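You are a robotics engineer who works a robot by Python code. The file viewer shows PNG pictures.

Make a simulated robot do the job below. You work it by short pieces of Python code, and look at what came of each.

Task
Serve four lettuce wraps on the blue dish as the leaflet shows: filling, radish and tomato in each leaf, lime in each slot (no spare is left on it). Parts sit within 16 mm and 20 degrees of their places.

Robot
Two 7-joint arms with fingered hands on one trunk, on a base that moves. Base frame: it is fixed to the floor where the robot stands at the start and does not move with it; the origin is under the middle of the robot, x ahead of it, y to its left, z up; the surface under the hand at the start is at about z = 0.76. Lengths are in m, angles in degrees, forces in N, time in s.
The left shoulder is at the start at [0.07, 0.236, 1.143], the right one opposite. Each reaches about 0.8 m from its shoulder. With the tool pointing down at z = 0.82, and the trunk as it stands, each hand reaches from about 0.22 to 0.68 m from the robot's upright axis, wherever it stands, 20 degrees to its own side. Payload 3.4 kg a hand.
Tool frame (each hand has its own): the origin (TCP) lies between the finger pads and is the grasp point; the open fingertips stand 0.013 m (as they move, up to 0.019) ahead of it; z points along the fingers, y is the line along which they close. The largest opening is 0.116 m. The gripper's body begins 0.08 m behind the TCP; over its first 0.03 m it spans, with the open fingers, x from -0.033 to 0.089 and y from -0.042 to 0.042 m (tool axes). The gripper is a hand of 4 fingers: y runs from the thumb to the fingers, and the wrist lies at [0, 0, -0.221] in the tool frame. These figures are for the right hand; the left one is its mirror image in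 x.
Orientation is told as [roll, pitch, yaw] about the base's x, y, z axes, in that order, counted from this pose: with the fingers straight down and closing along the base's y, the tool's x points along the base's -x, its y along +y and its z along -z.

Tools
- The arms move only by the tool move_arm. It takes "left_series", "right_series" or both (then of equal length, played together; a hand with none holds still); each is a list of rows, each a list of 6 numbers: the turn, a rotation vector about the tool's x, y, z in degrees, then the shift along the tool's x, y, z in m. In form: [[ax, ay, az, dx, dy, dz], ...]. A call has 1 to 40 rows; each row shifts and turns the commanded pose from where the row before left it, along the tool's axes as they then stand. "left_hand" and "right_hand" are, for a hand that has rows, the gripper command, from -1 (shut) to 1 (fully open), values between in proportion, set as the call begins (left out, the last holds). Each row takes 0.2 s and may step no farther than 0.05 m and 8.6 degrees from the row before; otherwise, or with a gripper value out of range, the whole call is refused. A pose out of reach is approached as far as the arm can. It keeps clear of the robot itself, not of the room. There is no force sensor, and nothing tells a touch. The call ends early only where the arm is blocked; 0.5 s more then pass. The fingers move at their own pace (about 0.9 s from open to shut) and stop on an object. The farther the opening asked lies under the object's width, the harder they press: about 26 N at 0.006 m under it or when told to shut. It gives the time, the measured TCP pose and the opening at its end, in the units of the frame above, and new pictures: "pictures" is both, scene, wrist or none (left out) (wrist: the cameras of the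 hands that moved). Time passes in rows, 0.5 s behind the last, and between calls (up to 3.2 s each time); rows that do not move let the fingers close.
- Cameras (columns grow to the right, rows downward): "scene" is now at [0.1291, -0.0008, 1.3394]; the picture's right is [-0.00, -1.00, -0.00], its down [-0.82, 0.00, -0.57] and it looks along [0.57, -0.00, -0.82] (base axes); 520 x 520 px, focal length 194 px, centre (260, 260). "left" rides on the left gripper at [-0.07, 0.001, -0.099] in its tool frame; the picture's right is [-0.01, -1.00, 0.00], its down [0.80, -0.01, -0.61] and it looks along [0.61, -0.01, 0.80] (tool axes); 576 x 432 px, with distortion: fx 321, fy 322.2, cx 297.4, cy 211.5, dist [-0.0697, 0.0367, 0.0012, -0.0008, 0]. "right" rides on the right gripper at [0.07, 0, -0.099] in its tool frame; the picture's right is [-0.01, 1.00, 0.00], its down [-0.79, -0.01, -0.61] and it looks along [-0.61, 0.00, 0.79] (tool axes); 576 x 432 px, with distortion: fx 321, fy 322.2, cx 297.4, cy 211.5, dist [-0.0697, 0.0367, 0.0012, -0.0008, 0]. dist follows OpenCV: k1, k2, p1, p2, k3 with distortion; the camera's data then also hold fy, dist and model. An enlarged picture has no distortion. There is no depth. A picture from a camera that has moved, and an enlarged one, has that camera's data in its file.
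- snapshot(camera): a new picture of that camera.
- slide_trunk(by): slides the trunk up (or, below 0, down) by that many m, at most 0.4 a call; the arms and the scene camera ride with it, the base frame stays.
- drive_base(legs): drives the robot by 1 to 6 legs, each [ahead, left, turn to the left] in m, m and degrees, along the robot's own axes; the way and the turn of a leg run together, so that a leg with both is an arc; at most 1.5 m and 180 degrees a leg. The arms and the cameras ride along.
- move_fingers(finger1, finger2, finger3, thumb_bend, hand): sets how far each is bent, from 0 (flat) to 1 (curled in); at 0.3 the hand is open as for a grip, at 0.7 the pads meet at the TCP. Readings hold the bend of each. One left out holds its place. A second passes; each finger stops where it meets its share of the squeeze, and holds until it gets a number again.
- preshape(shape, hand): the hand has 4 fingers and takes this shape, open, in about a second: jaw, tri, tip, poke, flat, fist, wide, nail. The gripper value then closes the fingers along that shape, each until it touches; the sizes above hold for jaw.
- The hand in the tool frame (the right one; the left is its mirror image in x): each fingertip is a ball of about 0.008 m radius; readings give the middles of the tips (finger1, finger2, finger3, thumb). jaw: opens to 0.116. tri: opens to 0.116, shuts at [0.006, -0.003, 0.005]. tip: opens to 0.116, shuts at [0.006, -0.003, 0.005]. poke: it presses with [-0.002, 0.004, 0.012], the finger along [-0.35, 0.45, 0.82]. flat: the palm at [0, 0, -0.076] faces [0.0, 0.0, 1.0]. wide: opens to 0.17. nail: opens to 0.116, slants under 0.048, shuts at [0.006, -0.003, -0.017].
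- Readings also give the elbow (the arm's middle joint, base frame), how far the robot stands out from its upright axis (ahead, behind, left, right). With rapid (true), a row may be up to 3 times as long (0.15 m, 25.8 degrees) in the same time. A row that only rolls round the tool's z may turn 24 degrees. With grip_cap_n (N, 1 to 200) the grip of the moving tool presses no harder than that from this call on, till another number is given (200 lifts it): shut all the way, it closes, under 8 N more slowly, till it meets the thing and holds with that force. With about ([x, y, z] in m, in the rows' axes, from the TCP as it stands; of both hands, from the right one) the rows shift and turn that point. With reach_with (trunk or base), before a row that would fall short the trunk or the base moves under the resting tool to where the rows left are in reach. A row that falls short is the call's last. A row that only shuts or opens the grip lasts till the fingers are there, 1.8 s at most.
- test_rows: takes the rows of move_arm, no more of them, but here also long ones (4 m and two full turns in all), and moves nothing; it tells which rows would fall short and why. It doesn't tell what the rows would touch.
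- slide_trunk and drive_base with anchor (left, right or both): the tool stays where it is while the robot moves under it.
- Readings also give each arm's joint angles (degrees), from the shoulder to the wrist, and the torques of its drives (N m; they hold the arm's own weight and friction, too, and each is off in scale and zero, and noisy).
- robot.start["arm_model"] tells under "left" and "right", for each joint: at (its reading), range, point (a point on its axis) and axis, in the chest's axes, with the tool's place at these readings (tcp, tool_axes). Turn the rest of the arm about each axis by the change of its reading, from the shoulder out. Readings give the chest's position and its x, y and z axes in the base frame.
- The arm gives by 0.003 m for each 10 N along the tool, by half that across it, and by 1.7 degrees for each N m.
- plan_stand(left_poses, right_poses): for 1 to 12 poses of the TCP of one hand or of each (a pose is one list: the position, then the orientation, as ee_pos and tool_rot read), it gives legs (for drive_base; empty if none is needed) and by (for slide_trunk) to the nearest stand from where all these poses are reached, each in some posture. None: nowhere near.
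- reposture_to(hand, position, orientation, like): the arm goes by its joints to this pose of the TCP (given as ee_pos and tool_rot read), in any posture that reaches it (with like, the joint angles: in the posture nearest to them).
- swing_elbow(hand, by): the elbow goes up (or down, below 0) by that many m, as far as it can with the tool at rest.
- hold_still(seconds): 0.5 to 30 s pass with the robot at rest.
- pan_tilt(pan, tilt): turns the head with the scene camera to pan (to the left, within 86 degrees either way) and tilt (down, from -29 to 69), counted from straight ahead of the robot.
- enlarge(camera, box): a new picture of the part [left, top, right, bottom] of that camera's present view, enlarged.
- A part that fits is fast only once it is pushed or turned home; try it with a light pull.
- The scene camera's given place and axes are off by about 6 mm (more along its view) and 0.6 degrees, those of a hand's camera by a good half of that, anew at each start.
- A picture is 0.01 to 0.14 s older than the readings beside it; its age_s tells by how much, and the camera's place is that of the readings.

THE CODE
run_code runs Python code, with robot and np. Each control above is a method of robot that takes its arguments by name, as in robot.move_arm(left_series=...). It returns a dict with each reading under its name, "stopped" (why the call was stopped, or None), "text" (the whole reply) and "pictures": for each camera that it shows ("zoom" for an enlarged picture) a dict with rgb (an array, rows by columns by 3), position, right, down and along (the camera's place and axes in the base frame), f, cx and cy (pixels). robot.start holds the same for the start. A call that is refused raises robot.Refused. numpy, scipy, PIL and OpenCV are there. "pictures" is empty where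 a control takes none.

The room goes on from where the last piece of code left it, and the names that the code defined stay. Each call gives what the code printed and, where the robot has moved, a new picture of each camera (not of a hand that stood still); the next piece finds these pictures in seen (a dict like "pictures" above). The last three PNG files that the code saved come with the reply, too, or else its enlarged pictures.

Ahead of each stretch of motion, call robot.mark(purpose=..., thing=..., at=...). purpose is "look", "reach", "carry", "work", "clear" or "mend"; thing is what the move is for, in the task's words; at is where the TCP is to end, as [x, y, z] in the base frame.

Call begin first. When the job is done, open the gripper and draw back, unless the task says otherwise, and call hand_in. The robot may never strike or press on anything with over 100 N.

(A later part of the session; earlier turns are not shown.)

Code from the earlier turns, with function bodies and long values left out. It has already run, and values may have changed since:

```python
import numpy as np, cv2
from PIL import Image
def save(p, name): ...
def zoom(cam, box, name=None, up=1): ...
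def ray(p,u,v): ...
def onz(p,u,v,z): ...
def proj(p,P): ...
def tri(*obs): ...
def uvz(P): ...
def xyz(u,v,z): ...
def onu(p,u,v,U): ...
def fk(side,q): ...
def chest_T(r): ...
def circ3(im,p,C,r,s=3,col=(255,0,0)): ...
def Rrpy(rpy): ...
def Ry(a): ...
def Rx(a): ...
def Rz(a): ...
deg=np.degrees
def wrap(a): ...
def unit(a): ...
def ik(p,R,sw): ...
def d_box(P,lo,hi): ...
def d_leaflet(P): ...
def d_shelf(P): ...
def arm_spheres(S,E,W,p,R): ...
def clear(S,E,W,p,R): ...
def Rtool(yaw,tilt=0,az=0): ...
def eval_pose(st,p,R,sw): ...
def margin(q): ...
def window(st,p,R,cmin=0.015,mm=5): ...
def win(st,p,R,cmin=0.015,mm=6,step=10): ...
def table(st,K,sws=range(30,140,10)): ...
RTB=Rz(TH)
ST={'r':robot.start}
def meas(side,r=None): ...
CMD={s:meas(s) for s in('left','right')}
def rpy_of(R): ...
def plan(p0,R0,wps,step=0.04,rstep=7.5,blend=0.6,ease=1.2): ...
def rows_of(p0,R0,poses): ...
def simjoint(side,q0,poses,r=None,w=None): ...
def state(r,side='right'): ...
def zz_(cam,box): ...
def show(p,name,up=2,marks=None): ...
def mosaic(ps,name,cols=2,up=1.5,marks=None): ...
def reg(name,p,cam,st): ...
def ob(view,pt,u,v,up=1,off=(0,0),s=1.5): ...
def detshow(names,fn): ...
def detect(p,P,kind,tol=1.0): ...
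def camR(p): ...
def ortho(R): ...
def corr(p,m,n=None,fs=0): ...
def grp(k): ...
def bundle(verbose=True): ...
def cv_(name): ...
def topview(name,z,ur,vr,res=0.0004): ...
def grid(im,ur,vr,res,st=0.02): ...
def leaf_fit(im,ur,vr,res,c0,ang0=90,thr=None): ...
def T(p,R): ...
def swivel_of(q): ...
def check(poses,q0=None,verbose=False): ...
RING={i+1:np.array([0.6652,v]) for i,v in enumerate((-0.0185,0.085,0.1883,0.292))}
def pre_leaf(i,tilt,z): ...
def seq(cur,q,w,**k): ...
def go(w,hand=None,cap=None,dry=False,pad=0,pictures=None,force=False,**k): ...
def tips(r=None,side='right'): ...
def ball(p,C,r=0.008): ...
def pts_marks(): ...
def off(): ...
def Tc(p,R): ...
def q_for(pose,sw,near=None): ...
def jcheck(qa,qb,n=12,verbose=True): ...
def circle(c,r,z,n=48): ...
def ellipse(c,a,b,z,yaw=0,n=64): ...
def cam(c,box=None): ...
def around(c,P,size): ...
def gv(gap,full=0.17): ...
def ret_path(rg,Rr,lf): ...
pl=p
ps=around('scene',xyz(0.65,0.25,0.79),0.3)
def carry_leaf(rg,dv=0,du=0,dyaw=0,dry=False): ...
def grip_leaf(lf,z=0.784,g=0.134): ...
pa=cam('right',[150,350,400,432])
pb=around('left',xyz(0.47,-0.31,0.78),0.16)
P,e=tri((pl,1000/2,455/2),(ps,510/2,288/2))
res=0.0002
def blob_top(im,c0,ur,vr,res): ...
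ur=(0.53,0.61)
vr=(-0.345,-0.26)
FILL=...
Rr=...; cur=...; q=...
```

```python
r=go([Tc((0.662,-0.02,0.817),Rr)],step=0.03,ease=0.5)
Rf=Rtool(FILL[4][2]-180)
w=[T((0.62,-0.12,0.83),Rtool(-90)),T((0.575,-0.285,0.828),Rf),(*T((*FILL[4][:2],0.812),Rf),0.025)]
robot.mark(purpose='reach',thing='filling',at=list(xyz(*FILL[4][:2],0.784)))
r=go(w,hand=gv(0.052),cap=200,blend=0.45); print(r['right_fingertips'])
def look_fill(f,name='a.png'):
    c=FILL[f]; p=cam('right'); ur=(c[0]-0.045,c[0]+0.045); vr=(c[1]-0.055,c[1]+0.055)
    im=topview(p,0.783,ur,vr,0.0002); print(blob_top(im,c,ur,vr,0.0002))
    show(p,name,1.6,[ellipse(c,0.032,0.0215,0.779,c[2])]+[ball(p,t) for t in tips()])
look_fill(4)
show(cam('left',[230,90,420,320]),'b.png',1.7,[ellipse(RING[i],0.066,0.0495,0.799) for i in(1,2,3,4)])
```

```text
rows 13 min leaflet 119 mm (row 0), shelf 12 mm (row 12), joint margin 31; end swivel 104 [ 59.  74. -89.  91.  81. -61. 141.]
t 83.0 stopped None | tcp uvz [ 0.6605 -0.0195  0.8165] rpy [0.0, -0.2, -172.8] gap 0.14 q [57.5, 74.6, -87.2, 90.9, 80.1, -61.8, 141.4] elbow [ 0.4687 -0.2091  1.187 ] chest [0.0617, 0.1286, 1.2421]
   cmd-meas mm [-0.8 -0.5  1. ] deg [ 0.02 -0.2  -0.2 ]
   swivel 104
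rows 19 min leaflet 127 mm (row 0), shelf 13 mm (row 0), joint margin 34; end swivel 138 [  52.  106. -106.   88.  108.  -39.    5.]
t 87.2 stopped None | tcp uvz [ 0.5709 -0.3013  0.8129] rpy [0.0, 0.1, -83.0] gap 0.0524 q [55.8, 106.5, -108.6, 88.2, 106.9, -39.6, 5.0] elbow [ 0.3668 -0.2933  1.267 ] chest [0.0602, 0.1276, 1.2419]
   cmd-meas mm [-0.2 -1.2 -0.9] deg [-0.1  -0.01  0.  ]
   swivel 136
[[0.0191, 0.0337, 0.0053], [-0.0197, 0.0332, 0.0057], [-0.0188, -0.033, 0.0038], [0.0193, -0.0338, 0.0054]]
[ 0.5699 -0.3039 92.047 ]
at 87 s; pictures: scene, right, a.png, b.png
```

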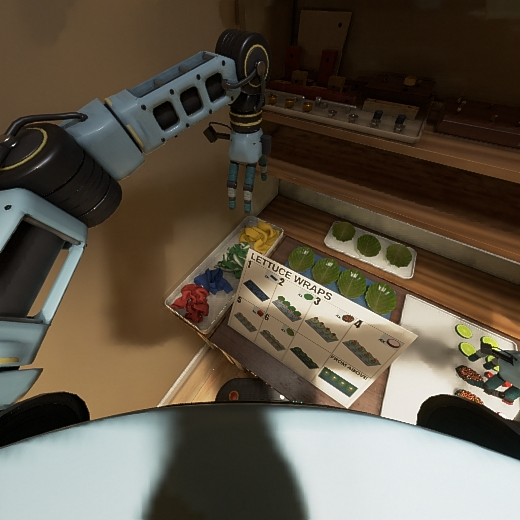

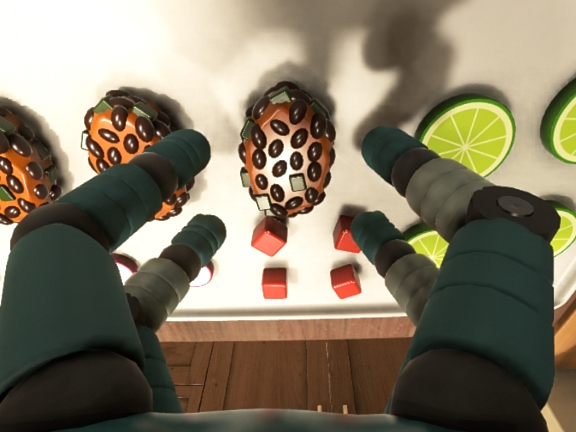

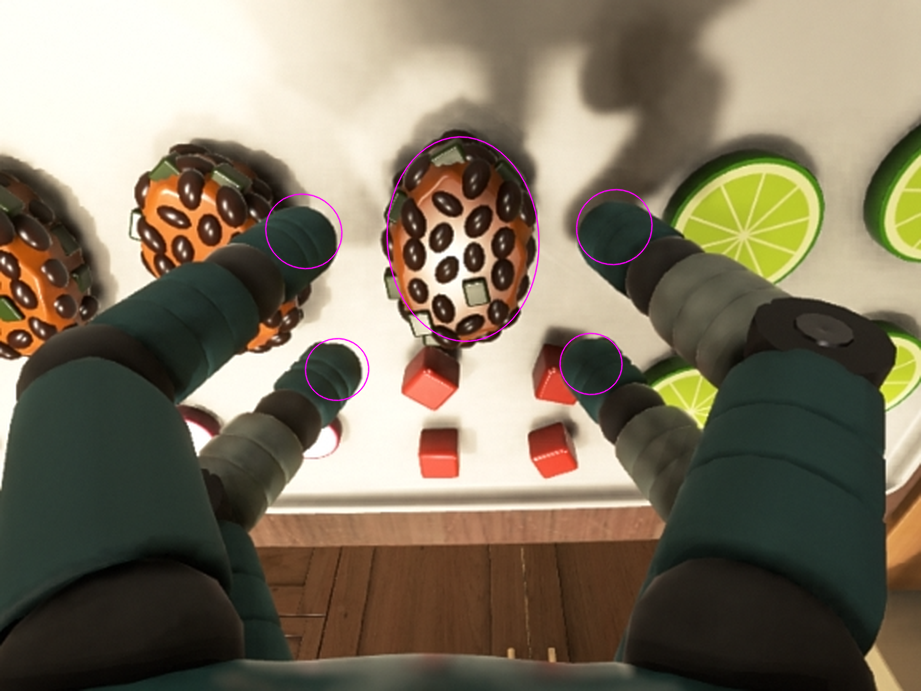

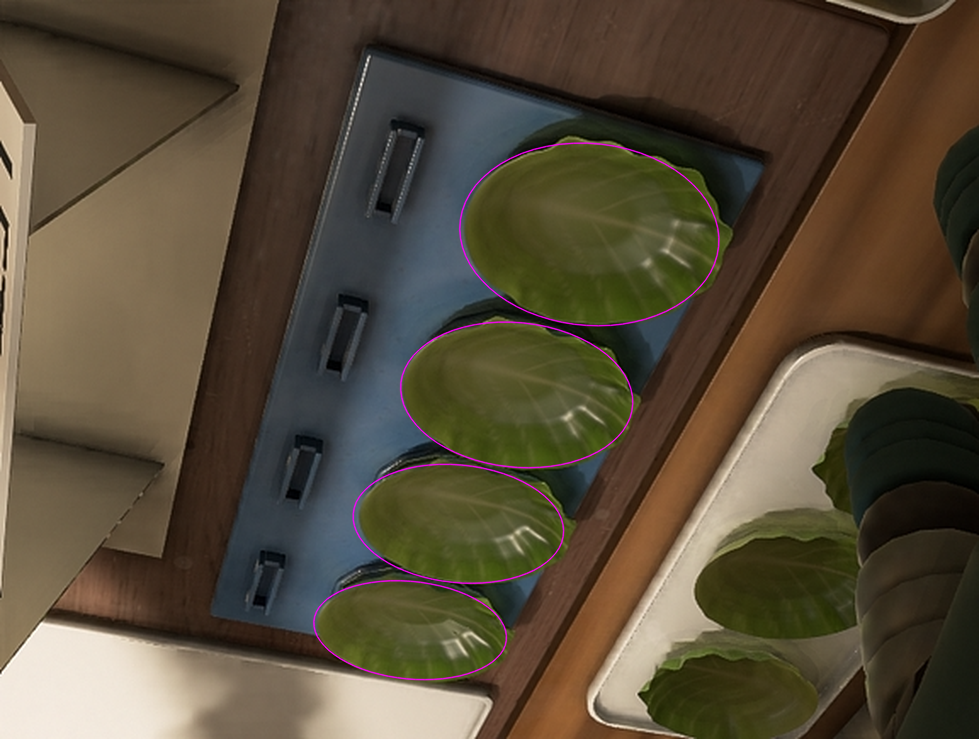

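```python
V6={'r_lime':zz_('right',[390,60,576,200]),'r_tom':zz_('right',[230,150,390,310]),'r_fill':zz_('right',[0,60,230,240])}
for k,p in V6.items(): reg('6'+k,p,'right',6)
ur=(0.58,0.75);vr=(-0.09,0.36)
pA=cam('left',[230,90,420,320]); pB=cam('scene',[280,225,410,355])
Image.fromarray(np.concatenate([grid(topview(x,0.797,ur,vr,0.0003),ur,vr,0.0003,0.02) for x in (pA,pB)],0)).save('b.png')
def grip_fill(f,z=0.784):
    R_=Rtool(FILL[f][2]-180)
    r=go([(*Tc((*FILL[f][:2],z),R_),0.018)])
    r=go([CMD['right']],hand=-1,cap=6,pad=3,ease=0.01); print(r['right_fingertips'],[uvz(t) for t in tips()])
FILL[4]=np.array([0.5698,-0.303,91])
grip_fill(4)
```

```text
rows 3 min leaflet 231 mm (row 0), shelf 96 mm (row 0), joint margin 34; end swivel 141 [  56.  101. -113.   83.  111.  -35.    2.]
t 88.3 stopped None | tcp uvz [ 0.5695 -0.3029  0.7844] rpy [-0.3, 0.2, -82.2] gap 0.0524 q [55.3, 101.5, -112.9, 83.7, 111.0, -35.3, 1.9] elbow [ 0.3838 -0.2885  1.2487] chest [0.0602, 0.1276, 1.2419]
   cmd-meas mm [ 0.  -1.3 -1.3] deg [-0.16 -0.32  0.2 ]
   swivel 141
rows 4 min leaflet 233 mm (row 1), shelf 106 mm (row 2), joint margin 34; end swivel 141 [  55.  101. -113.   83.  111.  -35.    2.]
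t 89.9 stopped None | tcp uvz [ 0.5696 -0.3029  0.7842] rpy [-0.3, 0.1, -82.2] gap 0.0327 q [55.3, 101.4, -112.9, 83.7, 110.9, -35.3, 2.0] elbow [ 0.3841 -0.2886  1.2499] chest [0.0601, 0.1276, 1.2419]
   cmd-meas mm [-0.1 -1.3 -1.1] deg [-0.06 -0.31  0.2 ]
   swivel 141
[[0.0191, 0.0244, 0.0057], [-0.0191, 0.0226, 0.0036], [-0.0189, -0.0246, 0.0041], [0.0193, -0.0231, 0.0035]] [array([ 0.5937, -0.2834,  0.7784]), array([ 0.5925, -0.3217,  0.7804]), array([ 0.5453, -0.3221,  0.7802]), array([ 0.5462, -0.2839,  0.7809])]
at 90 s; pictures: scene, right, b.png
```

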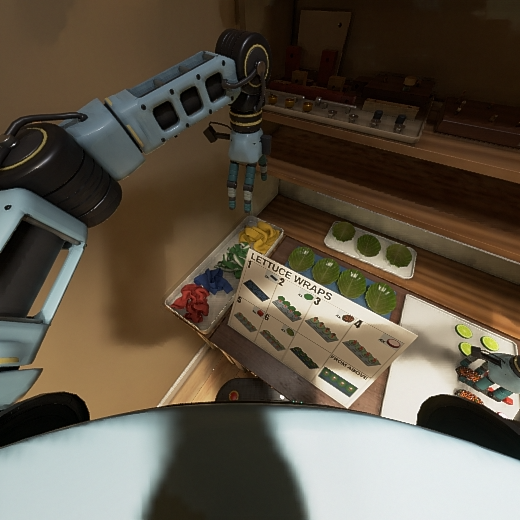

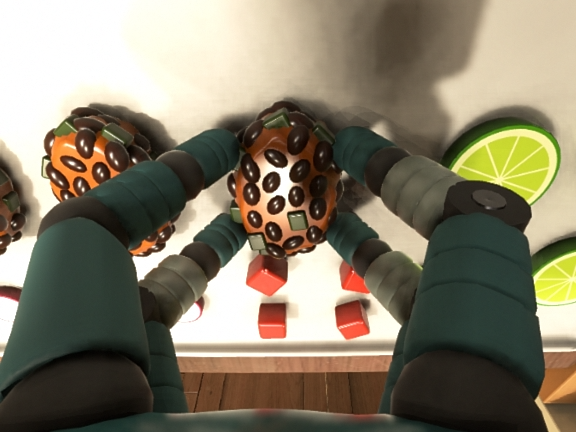

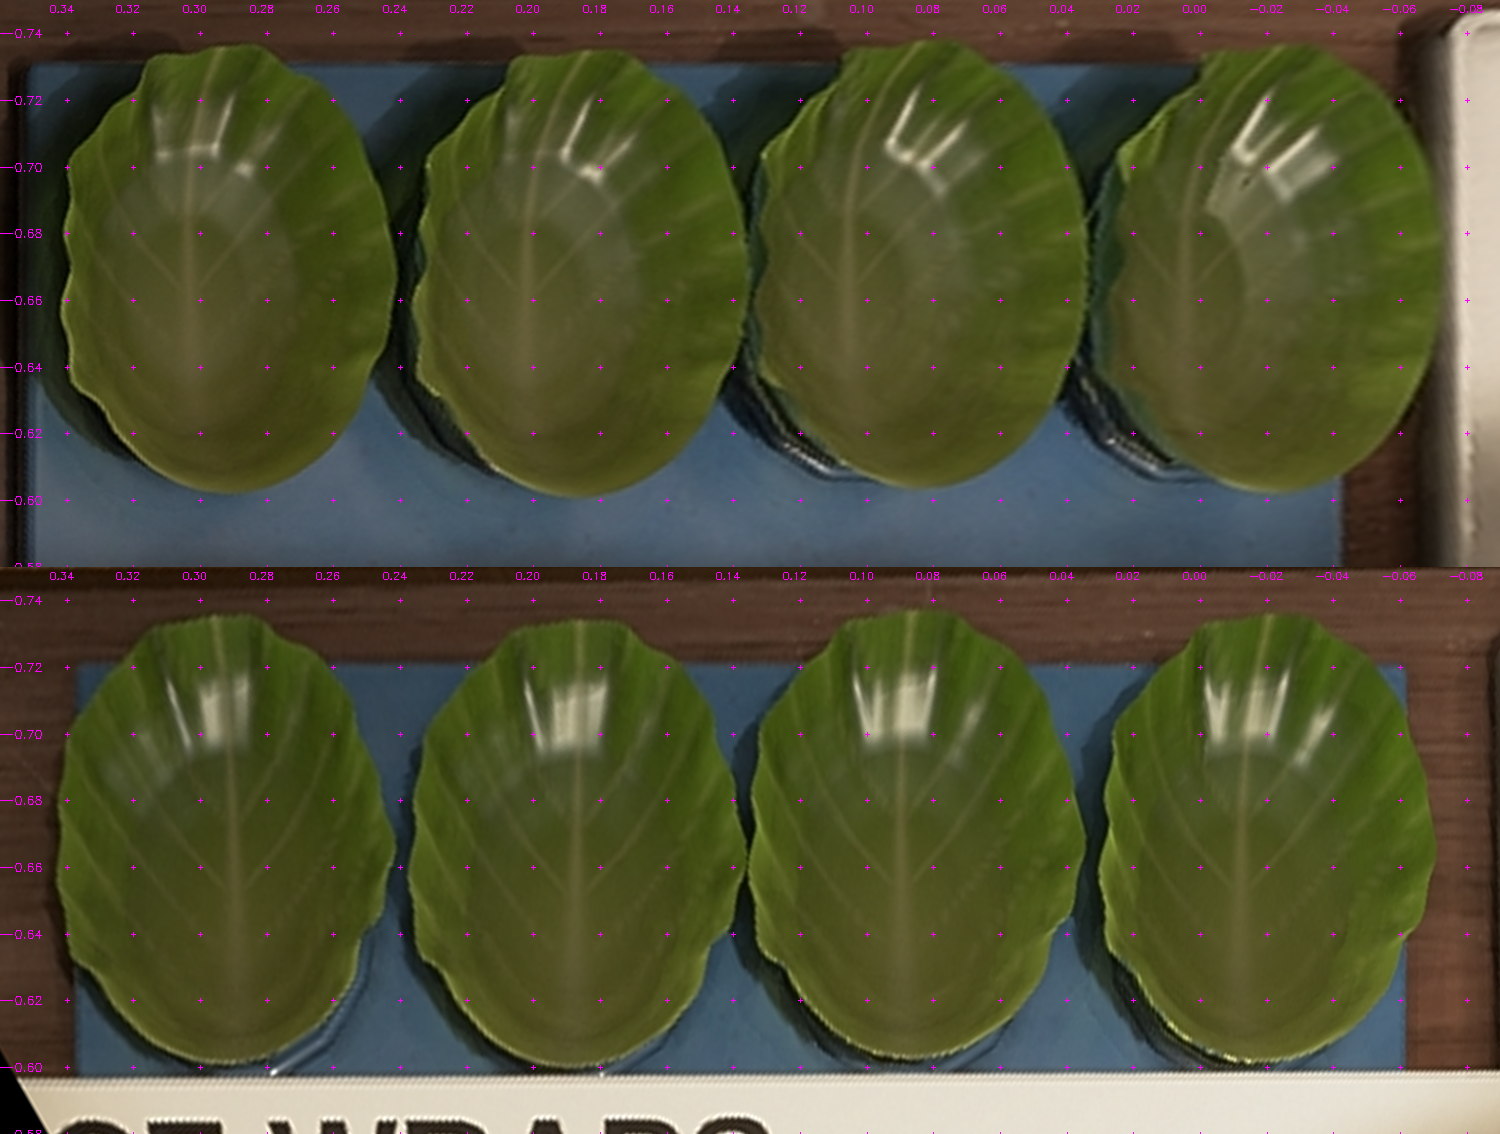

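```python
LC={4:np.array([0.666,0.292]),3:np.array([0.6655,0.1865]),2:np.array([0.667,0.085]),1:np.array([0.6665,-0.0195])}
def carry_fill(f,rg,z=0.7965,dry=False):
    R0=Rtool(FILL[f][2]-180); R1=Rtool(-180,4 if rg==4 else 0,0); u,v=LC[rg]; p=uvz(meas('right')[0])
    w=[(*Tc((p[0],p[1],0.812),R0),0.022)]
    if p[0]<0.48: w+=[T((0.52,-0.22,0.83),Rtool(-118))]
    if rg>1: w+=[T((0.605,-0.10,0.834),Rtool(-142)),T((0.64,v-0.025,0.83),R1)]
    else: w+=[T((0.635,v-0.045,0.83),Rtool(-172))]
    w+=[(*T((u-0.002,v-0.001,0.814),R1),0.025),(*T((u,v,z),R1),0.012)]
    robot.mark(purpose='carry',thing='filling into a lettuce leaf',at=list(xyz(u,v,z)))
    return go(w,blend=0.45,dry=dry)
r=carry_fill(4,4); print(r['right_fingertips'])
show(around('left',xyz(*LC[4],0.79),0.18),'a.png',1.6,[ellipse(LC[4],0.032,0.0215,0.788)])
```

```text
rows 22 min leaflet 57 mm (row 21), shelf 26 mm (row 19), joint margin 9; end swivel 83 [ 65.  15. -86.  41.  71. -68. 152.]
t 94.8 stopped None | tcp uvz [0.6667 0.2927 0.7949] rpy [-0.2, 3.8, -173.1] gap 0.0316 q [64.3, 16.3, -84.4, 43.8, 70.1, -69.0, 153.2] elbow [0.4916 0.0502 1.1257] chest [0.0611, 0.1294, 1.2398]
   cmd-meas mm [-0.7 -0.7  1.6] deg [-0.17 -0.22  0.09]
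   swivel 82
[[0.0192, 0.023, 0.0049], [-0.0186, 0.0227, 0.0048], [-0.0189, -0.0247, 0.0039], [0.0193, -0.0231, 0.0035]]
at 95 s; pictures: scene, right, a.png
```

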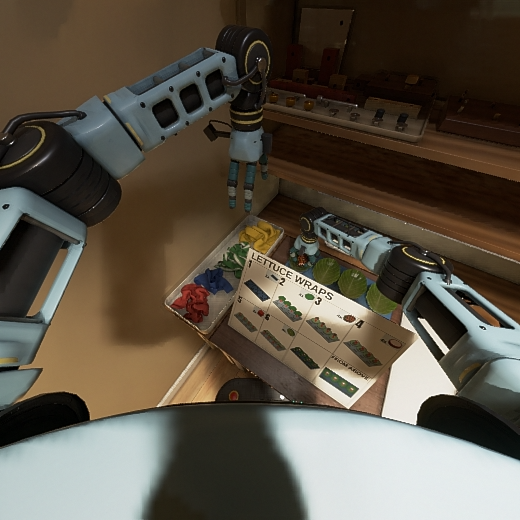

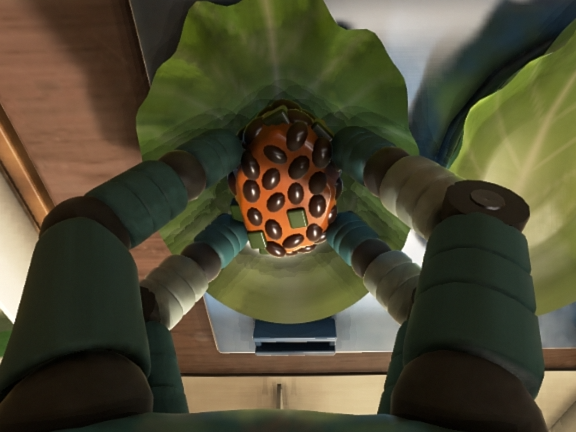

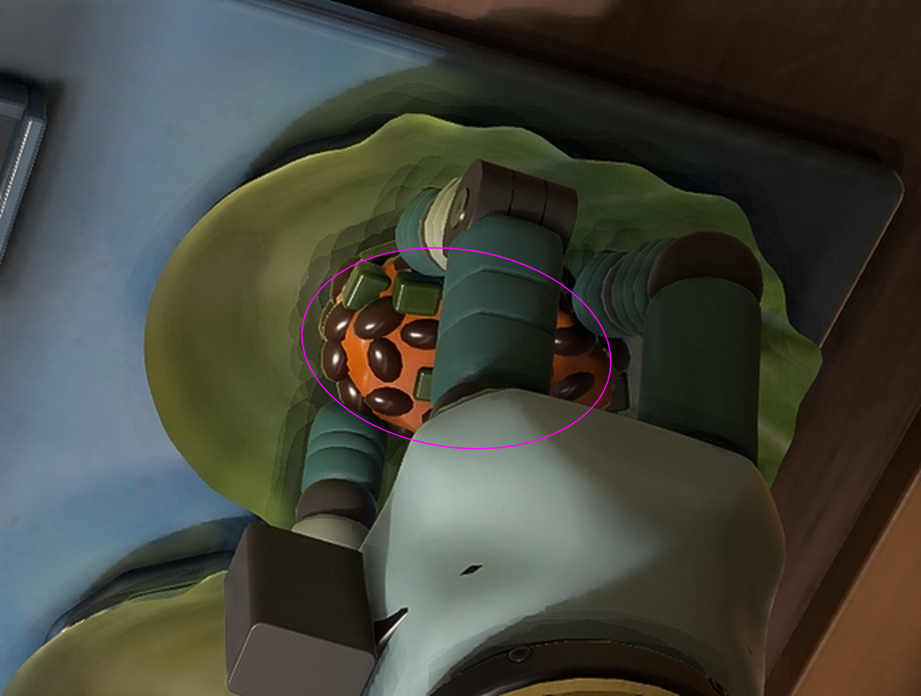

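```python
def release(gap,thing,full=0.17):
    robot.mark(purpose='clear',thing=thing,at=list(meas('right')[0]+np.array([0,0,0.025])))
    return go([CMD['right']],hand=gv(gap,full),ease=0.01)
def to_fill(rg,f,dry=False):
    p=uvz(CMD['right'][0]); R0=RTB.T@CMD['right'][1]; R1=Rtool(FILL[f][2]-180)
    w=[(*T((p[0]-0.002,p[1],0.817),R0),0.022),T((0.635,p[1]-0.03,0.833),Rtool(-174))]
    if rg>1: w+=[T((0.60,-0.10,0.836),Rtool(-138))]
    if FILL[f][0]<0.48: w+=[T((0.52,-0.22,0.834),Rtool(-112))]
    w+=[T((FILL[f][0]+0.012,FILL[f][1]+0.012,0.828),R1),(*T((*FILL[f][:2],0.812),R1),0.025)]
    robot.mark(purpose='reach',thing='filling',at=list(xyz(*FILL[f][:2],0.784)))
    return go(w,blend=0.45,dry=dry)
def look_leaf(rg,name,extra=()):
    p=around('left',xyz(*LC[rg],0.79),0.17); s=around('scene',xyz(*LC[rg],0.79),0.17)
    mosaic([p,s],name,2,1.5,[ellipse(LC[rg],0.032,0.0215,0.788),ellipse(LC[rg],0.066,0.0495,0.799)]+list(extra)); return p,s
r=release(0.040,'filling'); print(r['right_fingertips'])
r=to_fill(4,3); look_fill(3); look_leaf(4,'b.png')
```

```text
rows 1 min leaflet 56 mm (row 0), shelf 35 mm (row 0), joint margin 19; end swivel 82 [ 64.  16. -84.  43.  70. -69. 153.]
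t 96.0 stopped None | tcp uvz [0.6689 0.292  0.7955] rpy [-0.2, 3.9, -172.9] gap 0.0387 q [64.2, 16.3, -84.5, 43.8, 70.0, -68.9, 153.2] elbow [0.4916 0.0502 1.1257] chest [0.0614, 0.1296, 1.2398]
   cmd-meas mm [-2.9  0.   1. ] deg [-0.19 -0.12 -0.11]
   swivel 82
[[0.0194, 0.0269, 0.0034], [-0.019, 0.0262, 0.0039], [-0.0192, -0.0269, 0.0036], [0.0197, -0.0271, 0.0047]]
rows 21 min leaflet 61 mm (row 0), shelf 23 mm (row 1), joint margin 16; end swivel 144 [  51.  115. -112.  101.  101.  -31.    2.]
t 100.8 stopped None | tcp uvz [ 0.4993 -0.3031  0.8121] rpy [0.2, -0.1, -76.1] gap 0.0406 q [50.4, 116.1, -111.4, 102.1, 101.4, -31.0, 2.0] elbow [ 0.3328 -0.3015  1.2925] chest [0.0606, 0.1279, 1.2396]
   cmd-meas mm [ 0.7  0.1 -0.1] deg [0.05 0.22 0.1 ]
   swivel 144
[ 0.499  -0.3056 96.3908]
at 101 s; pictures: scene, right, a.png, b.png
```

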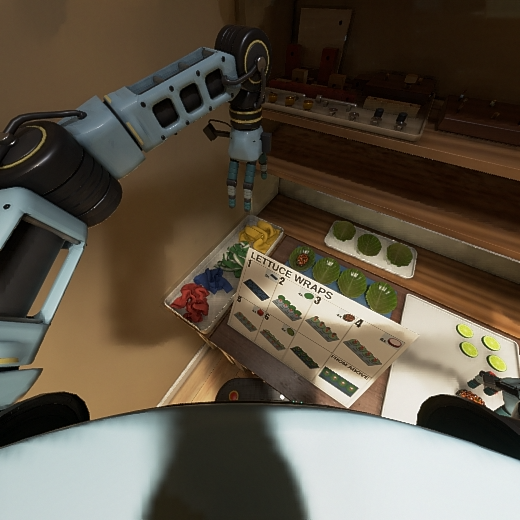

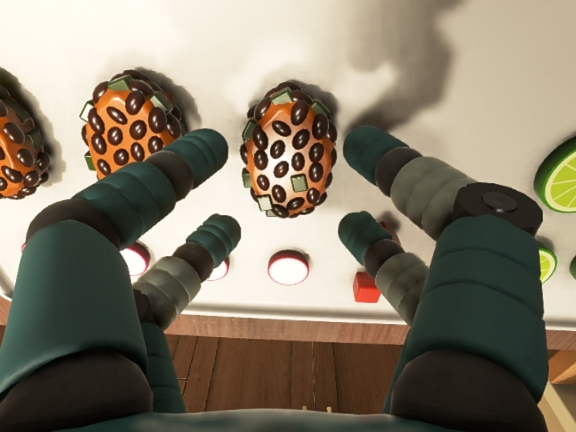

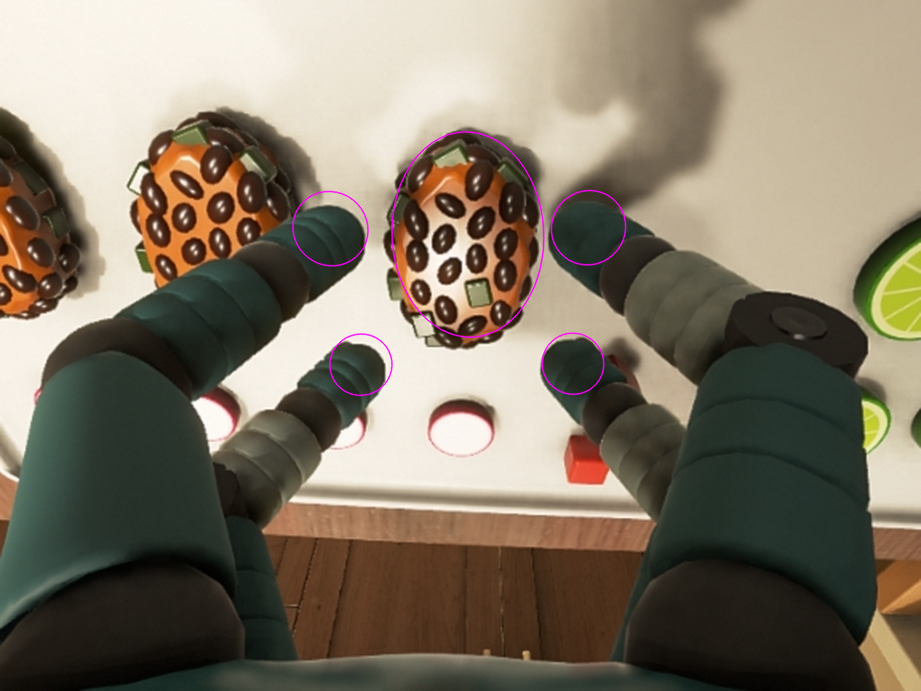

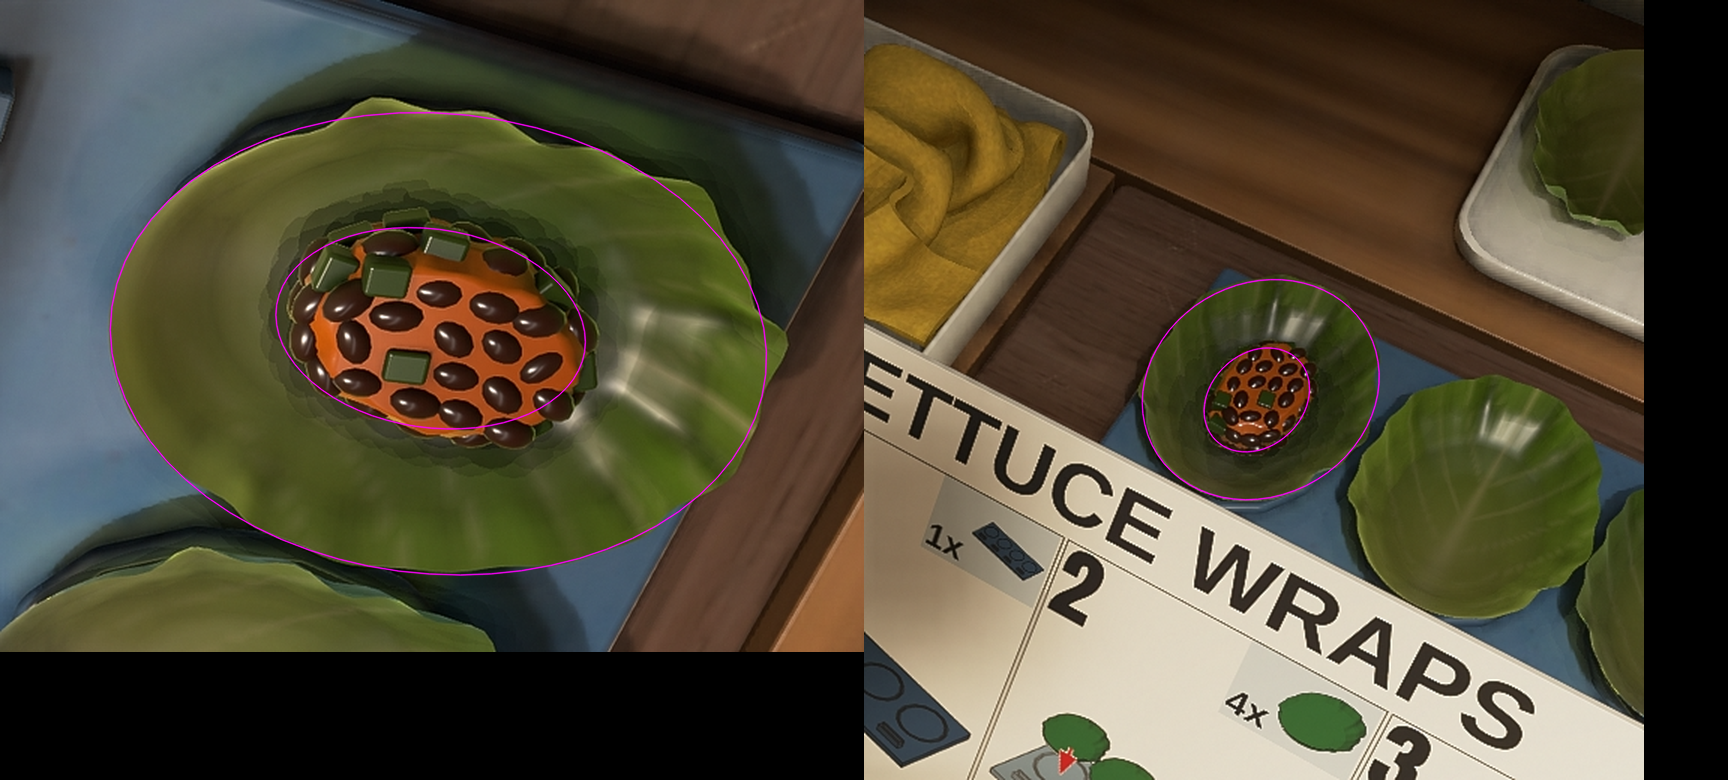

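```python
def grip_fill(f,z=0.784):
    R_=Rtool(FILL[f][2]-180)
    r=go([(*Tc((*FILL[f][:2],z),R_),0.018)],hand=gv(0.048),cap=200)
    r=go([CMD['right']],hand=-1,cap=6,pad=2,ease=0.01); print(r['right_fingertips'],[uvz(t)[2] for t in tips()])
    return r
FILL[3]=np.array([0.499,-0.3045,96])
r=grip_fill(3); show(cam('right'),'a.png',1)
if 0.028<r['right_finger_gap']<0.038:
    r=carry_fill(3,3,z=0.796); show(around('left',xyz(*LC[3],0.79),0.18),'b.png',1.4,[ellipse(LC[3],0.032,0.0215,0.788)])
```

```text
rows 3 min leaflet 197 mm (row 0), shelf 163 mm (row 0), joint margin 31; end swivel 148 [  51.  110. -116.   97.  103.  -27.    3.]
t 101.8 stopped None | tcp uvz [ 0.5014 -0.3028  0.7858] rpy [0.0, 0.0, -76.9] gap 0.0481 q [50.7, 110.7, -115.1, 97.9, 102.9, -27.2, 2.7] elbow [ 0.3488 -0.2958  1.275 ] chest [0.0608, 0.1278, 1.2396]
   cmd-meas mm [-1.7 -1.6 -1.9] deg [ 0.   0.  -0.1]
   swivel 147
rows 3 min leaflet 203 mm (row 0), shelf 170 mm (row 0), joint margin 31; end swivel 148 [  51.  110. -116.   97.  103.  -27.    3.]
t 103.3 stopped None | tcp uvz [ 0.5014 -0.3029  0.7859] rpy [0.0, -0.1, -76.9] gap 0.0315 q [50.6, 110.7, -115.1, 97.9, 102.8, -27.2, 2.9] elbow [ 0.3488 -0.2958  1.275 ] chest [0.0606, 0.1279, 1.2396]
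   cmd-meas mm [-1.7 -1.5 -2. ] deg [ 0.1   0.02 -0.1 ]
   swivel 148
[[0.0199, 0.0233, 0.0045], [-0.0195, 0.0232, 0.0036], [-0.0196, -0.0238, 0.0044], [0.0187, -0.0221, 0.0044]] [np.float64(0.7813652748194089), np.float64(0.7823340393862472), np.float64(0.7815342151375532), np.float64(0.7814673690611392)]
rows 20 min leaflet 70 mm (row 19), shelf 15 mm (row 17), joint margin 15; end swivel 87 [ 61.  38. -84.  66.  73. -70. 153.]
t 107.9 stopped None | tcp uvz [0.6662 0.1872 0.7936] rpy [-0.2, -0.1, -173.2] gap 0.0 q [60.9, 38.5, -84.0, 67.0, 73.6, -69.8, 153.3] elbow [ 0.5121 -0.0555  1.1287] chest [0.0624, 0.13, 1.2393]
   cmd-meas mm [-0.7 -0.7  2.4] deg [-0.19 -0.12  0.2 ]
   swivel 87
at 108 s; pictures: scene, right, a.png, b.png
```

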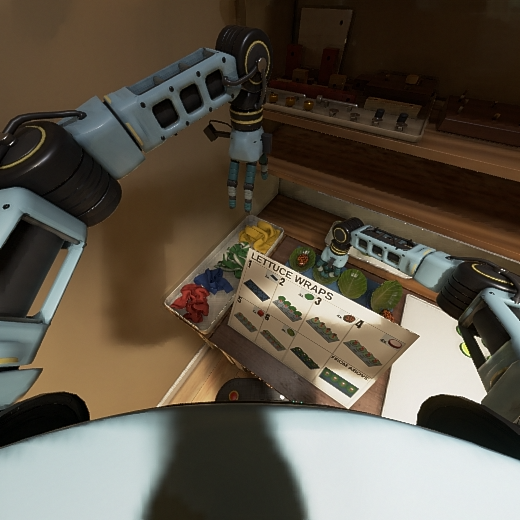

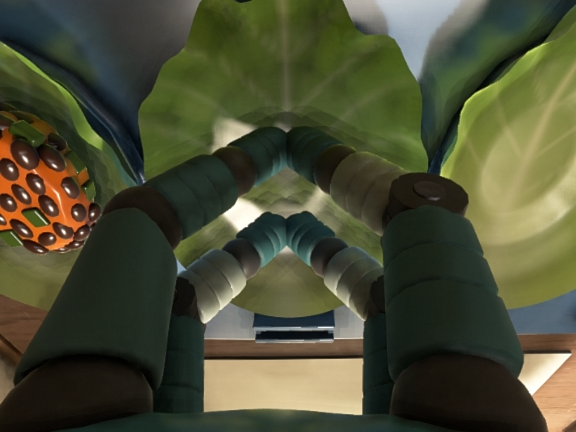

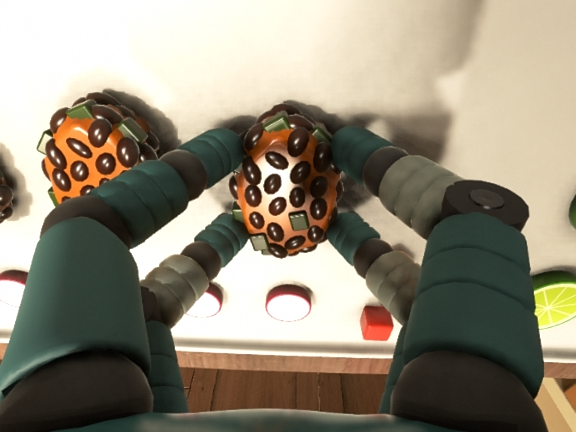

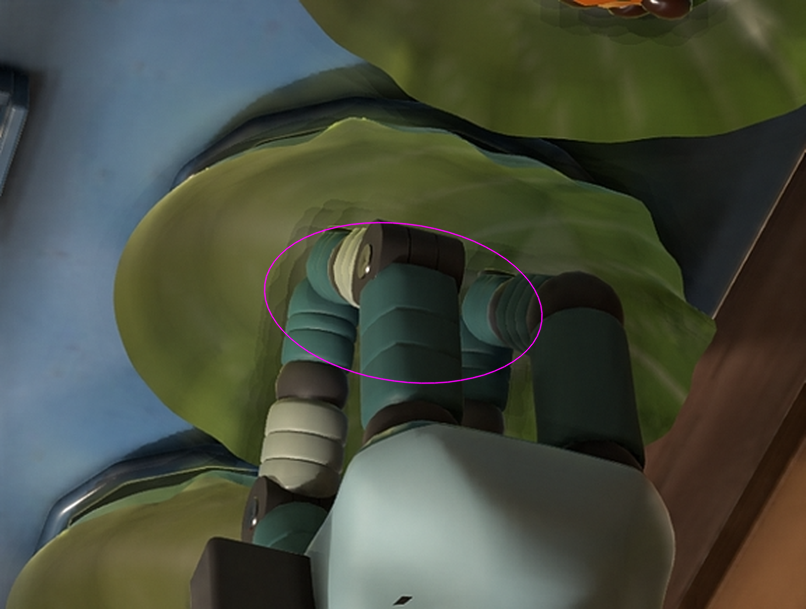

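```python
show(cam('scene',[340,255,440,355]),'a.png',2); show(cam('left',[160,200,360,390]),'b.png',2); show(cam('left'),'c.png',2)
```

```text
at 108 s; pictures: a.png, b.png, c.png
```

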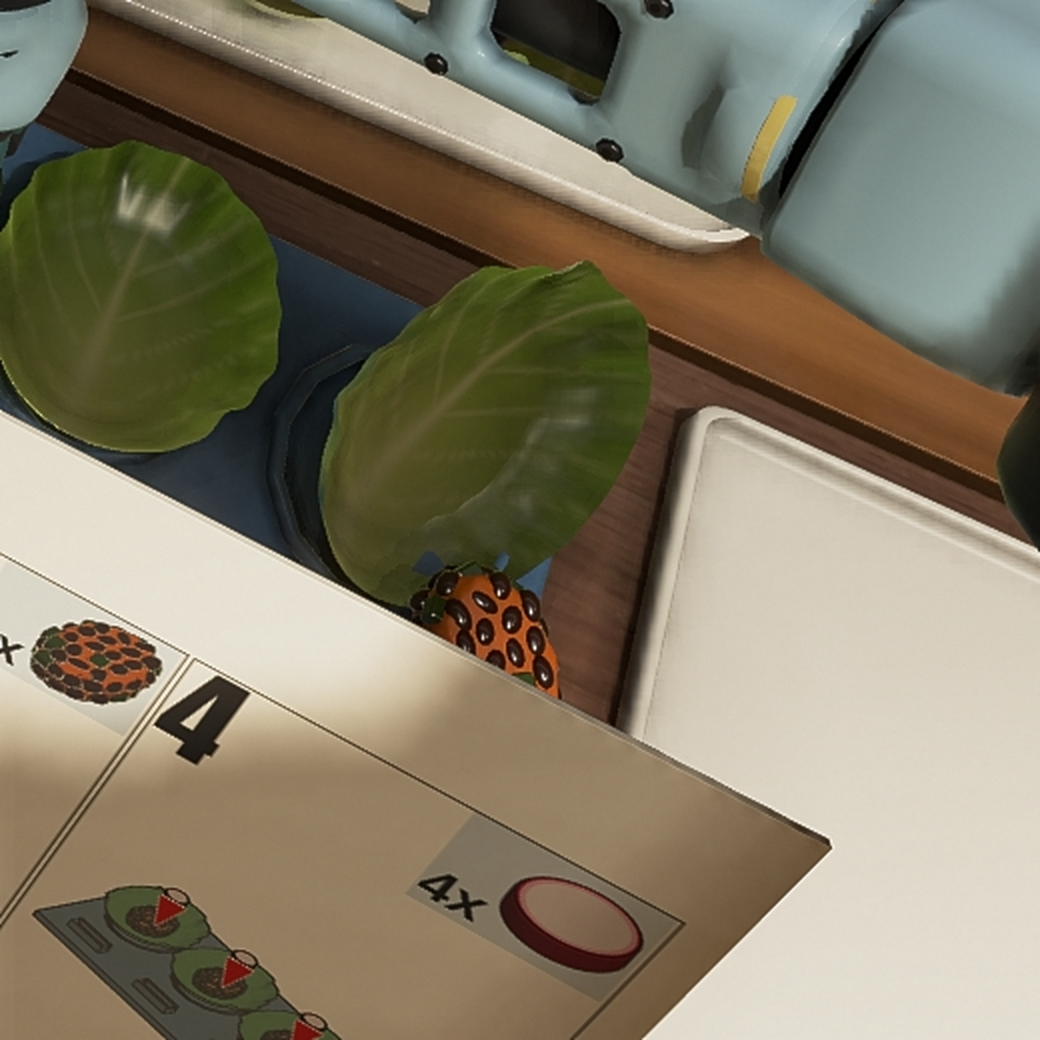

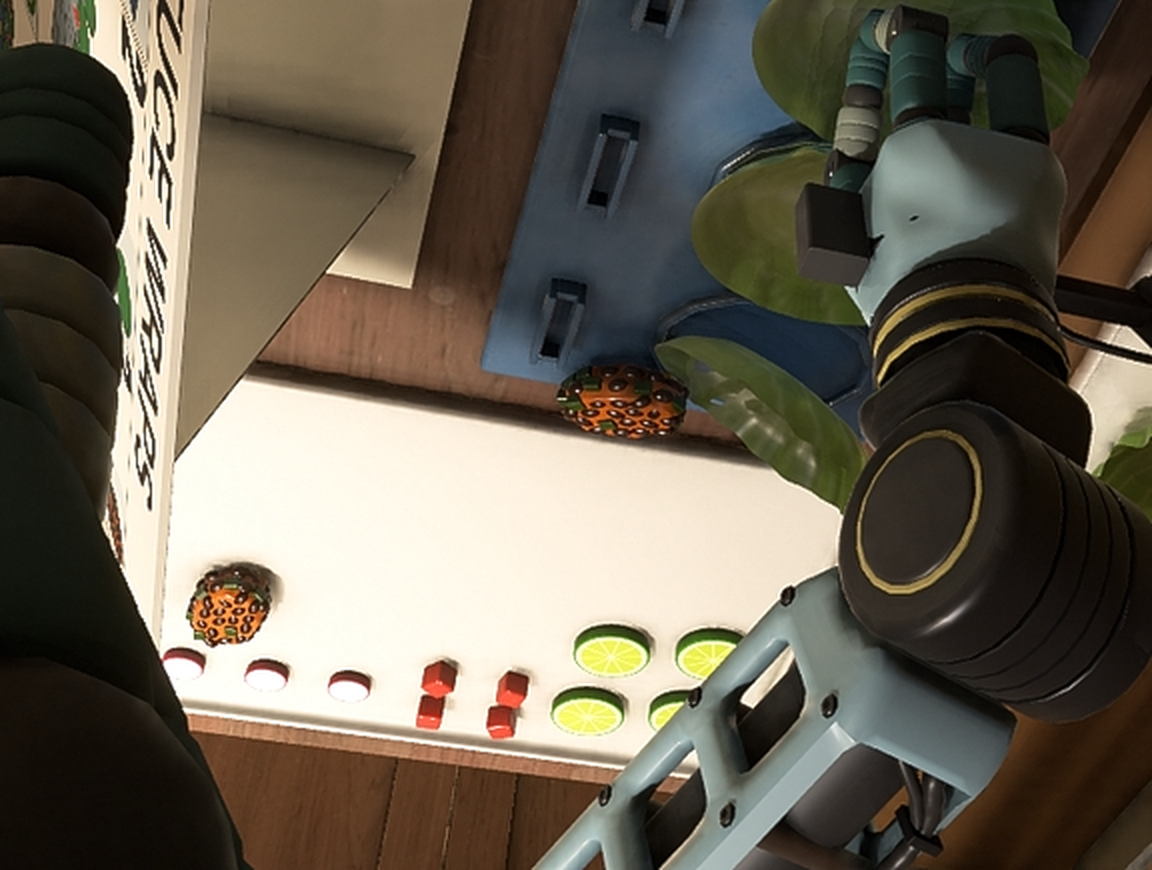

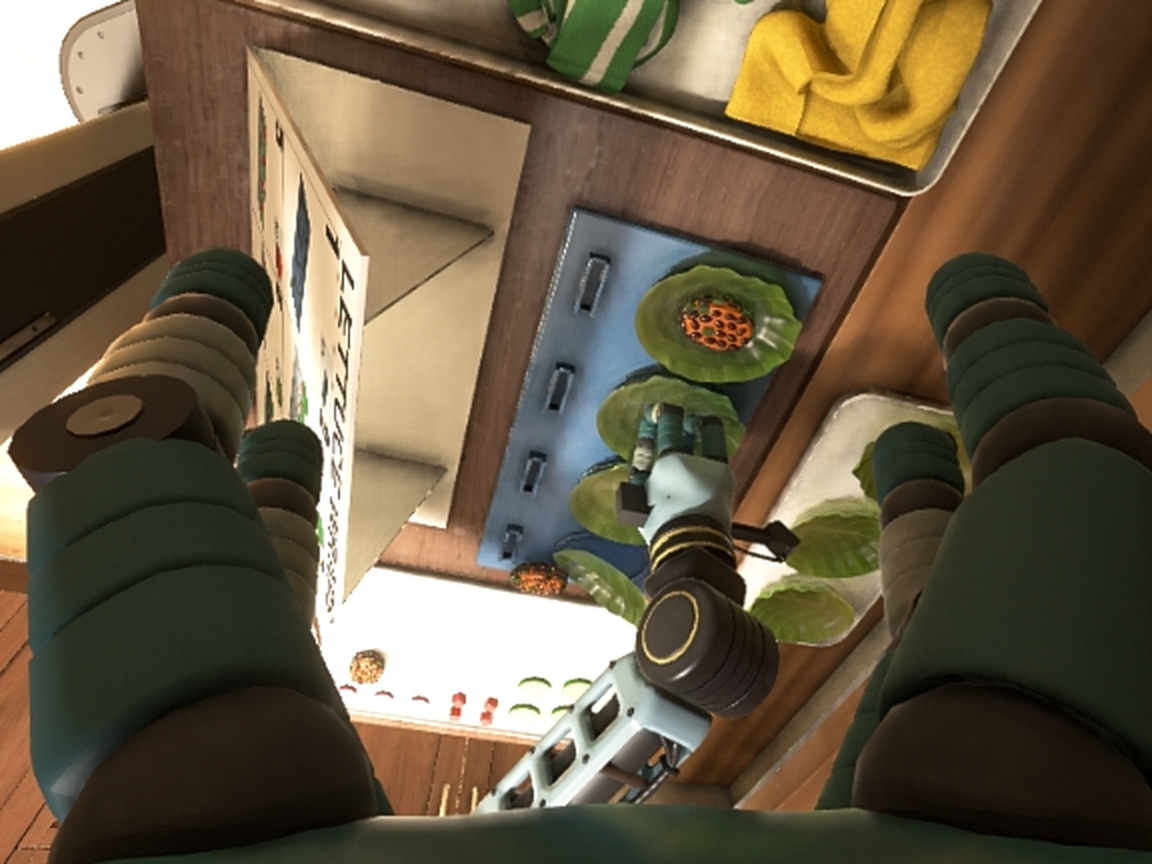

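```python
ps1=cam('scene',[340,255,440,355]); pl1=cam('left',[225,255,335,330]); show(pl1,'b.png',2)
ur=(0.53,0.77);vr=(-0.14,0.05)
Image.fromarray(np.concatenate([grid(topview(x,0.785,ur,vr,0.00025),ur,vr,0.00025,0.01) for x in (pl1,ps1)],1)).save('a.png')
show(cam('right'),'c.png',1.5)
```

```text
at 108 s; pictures: b.png, a.png, c.png
```

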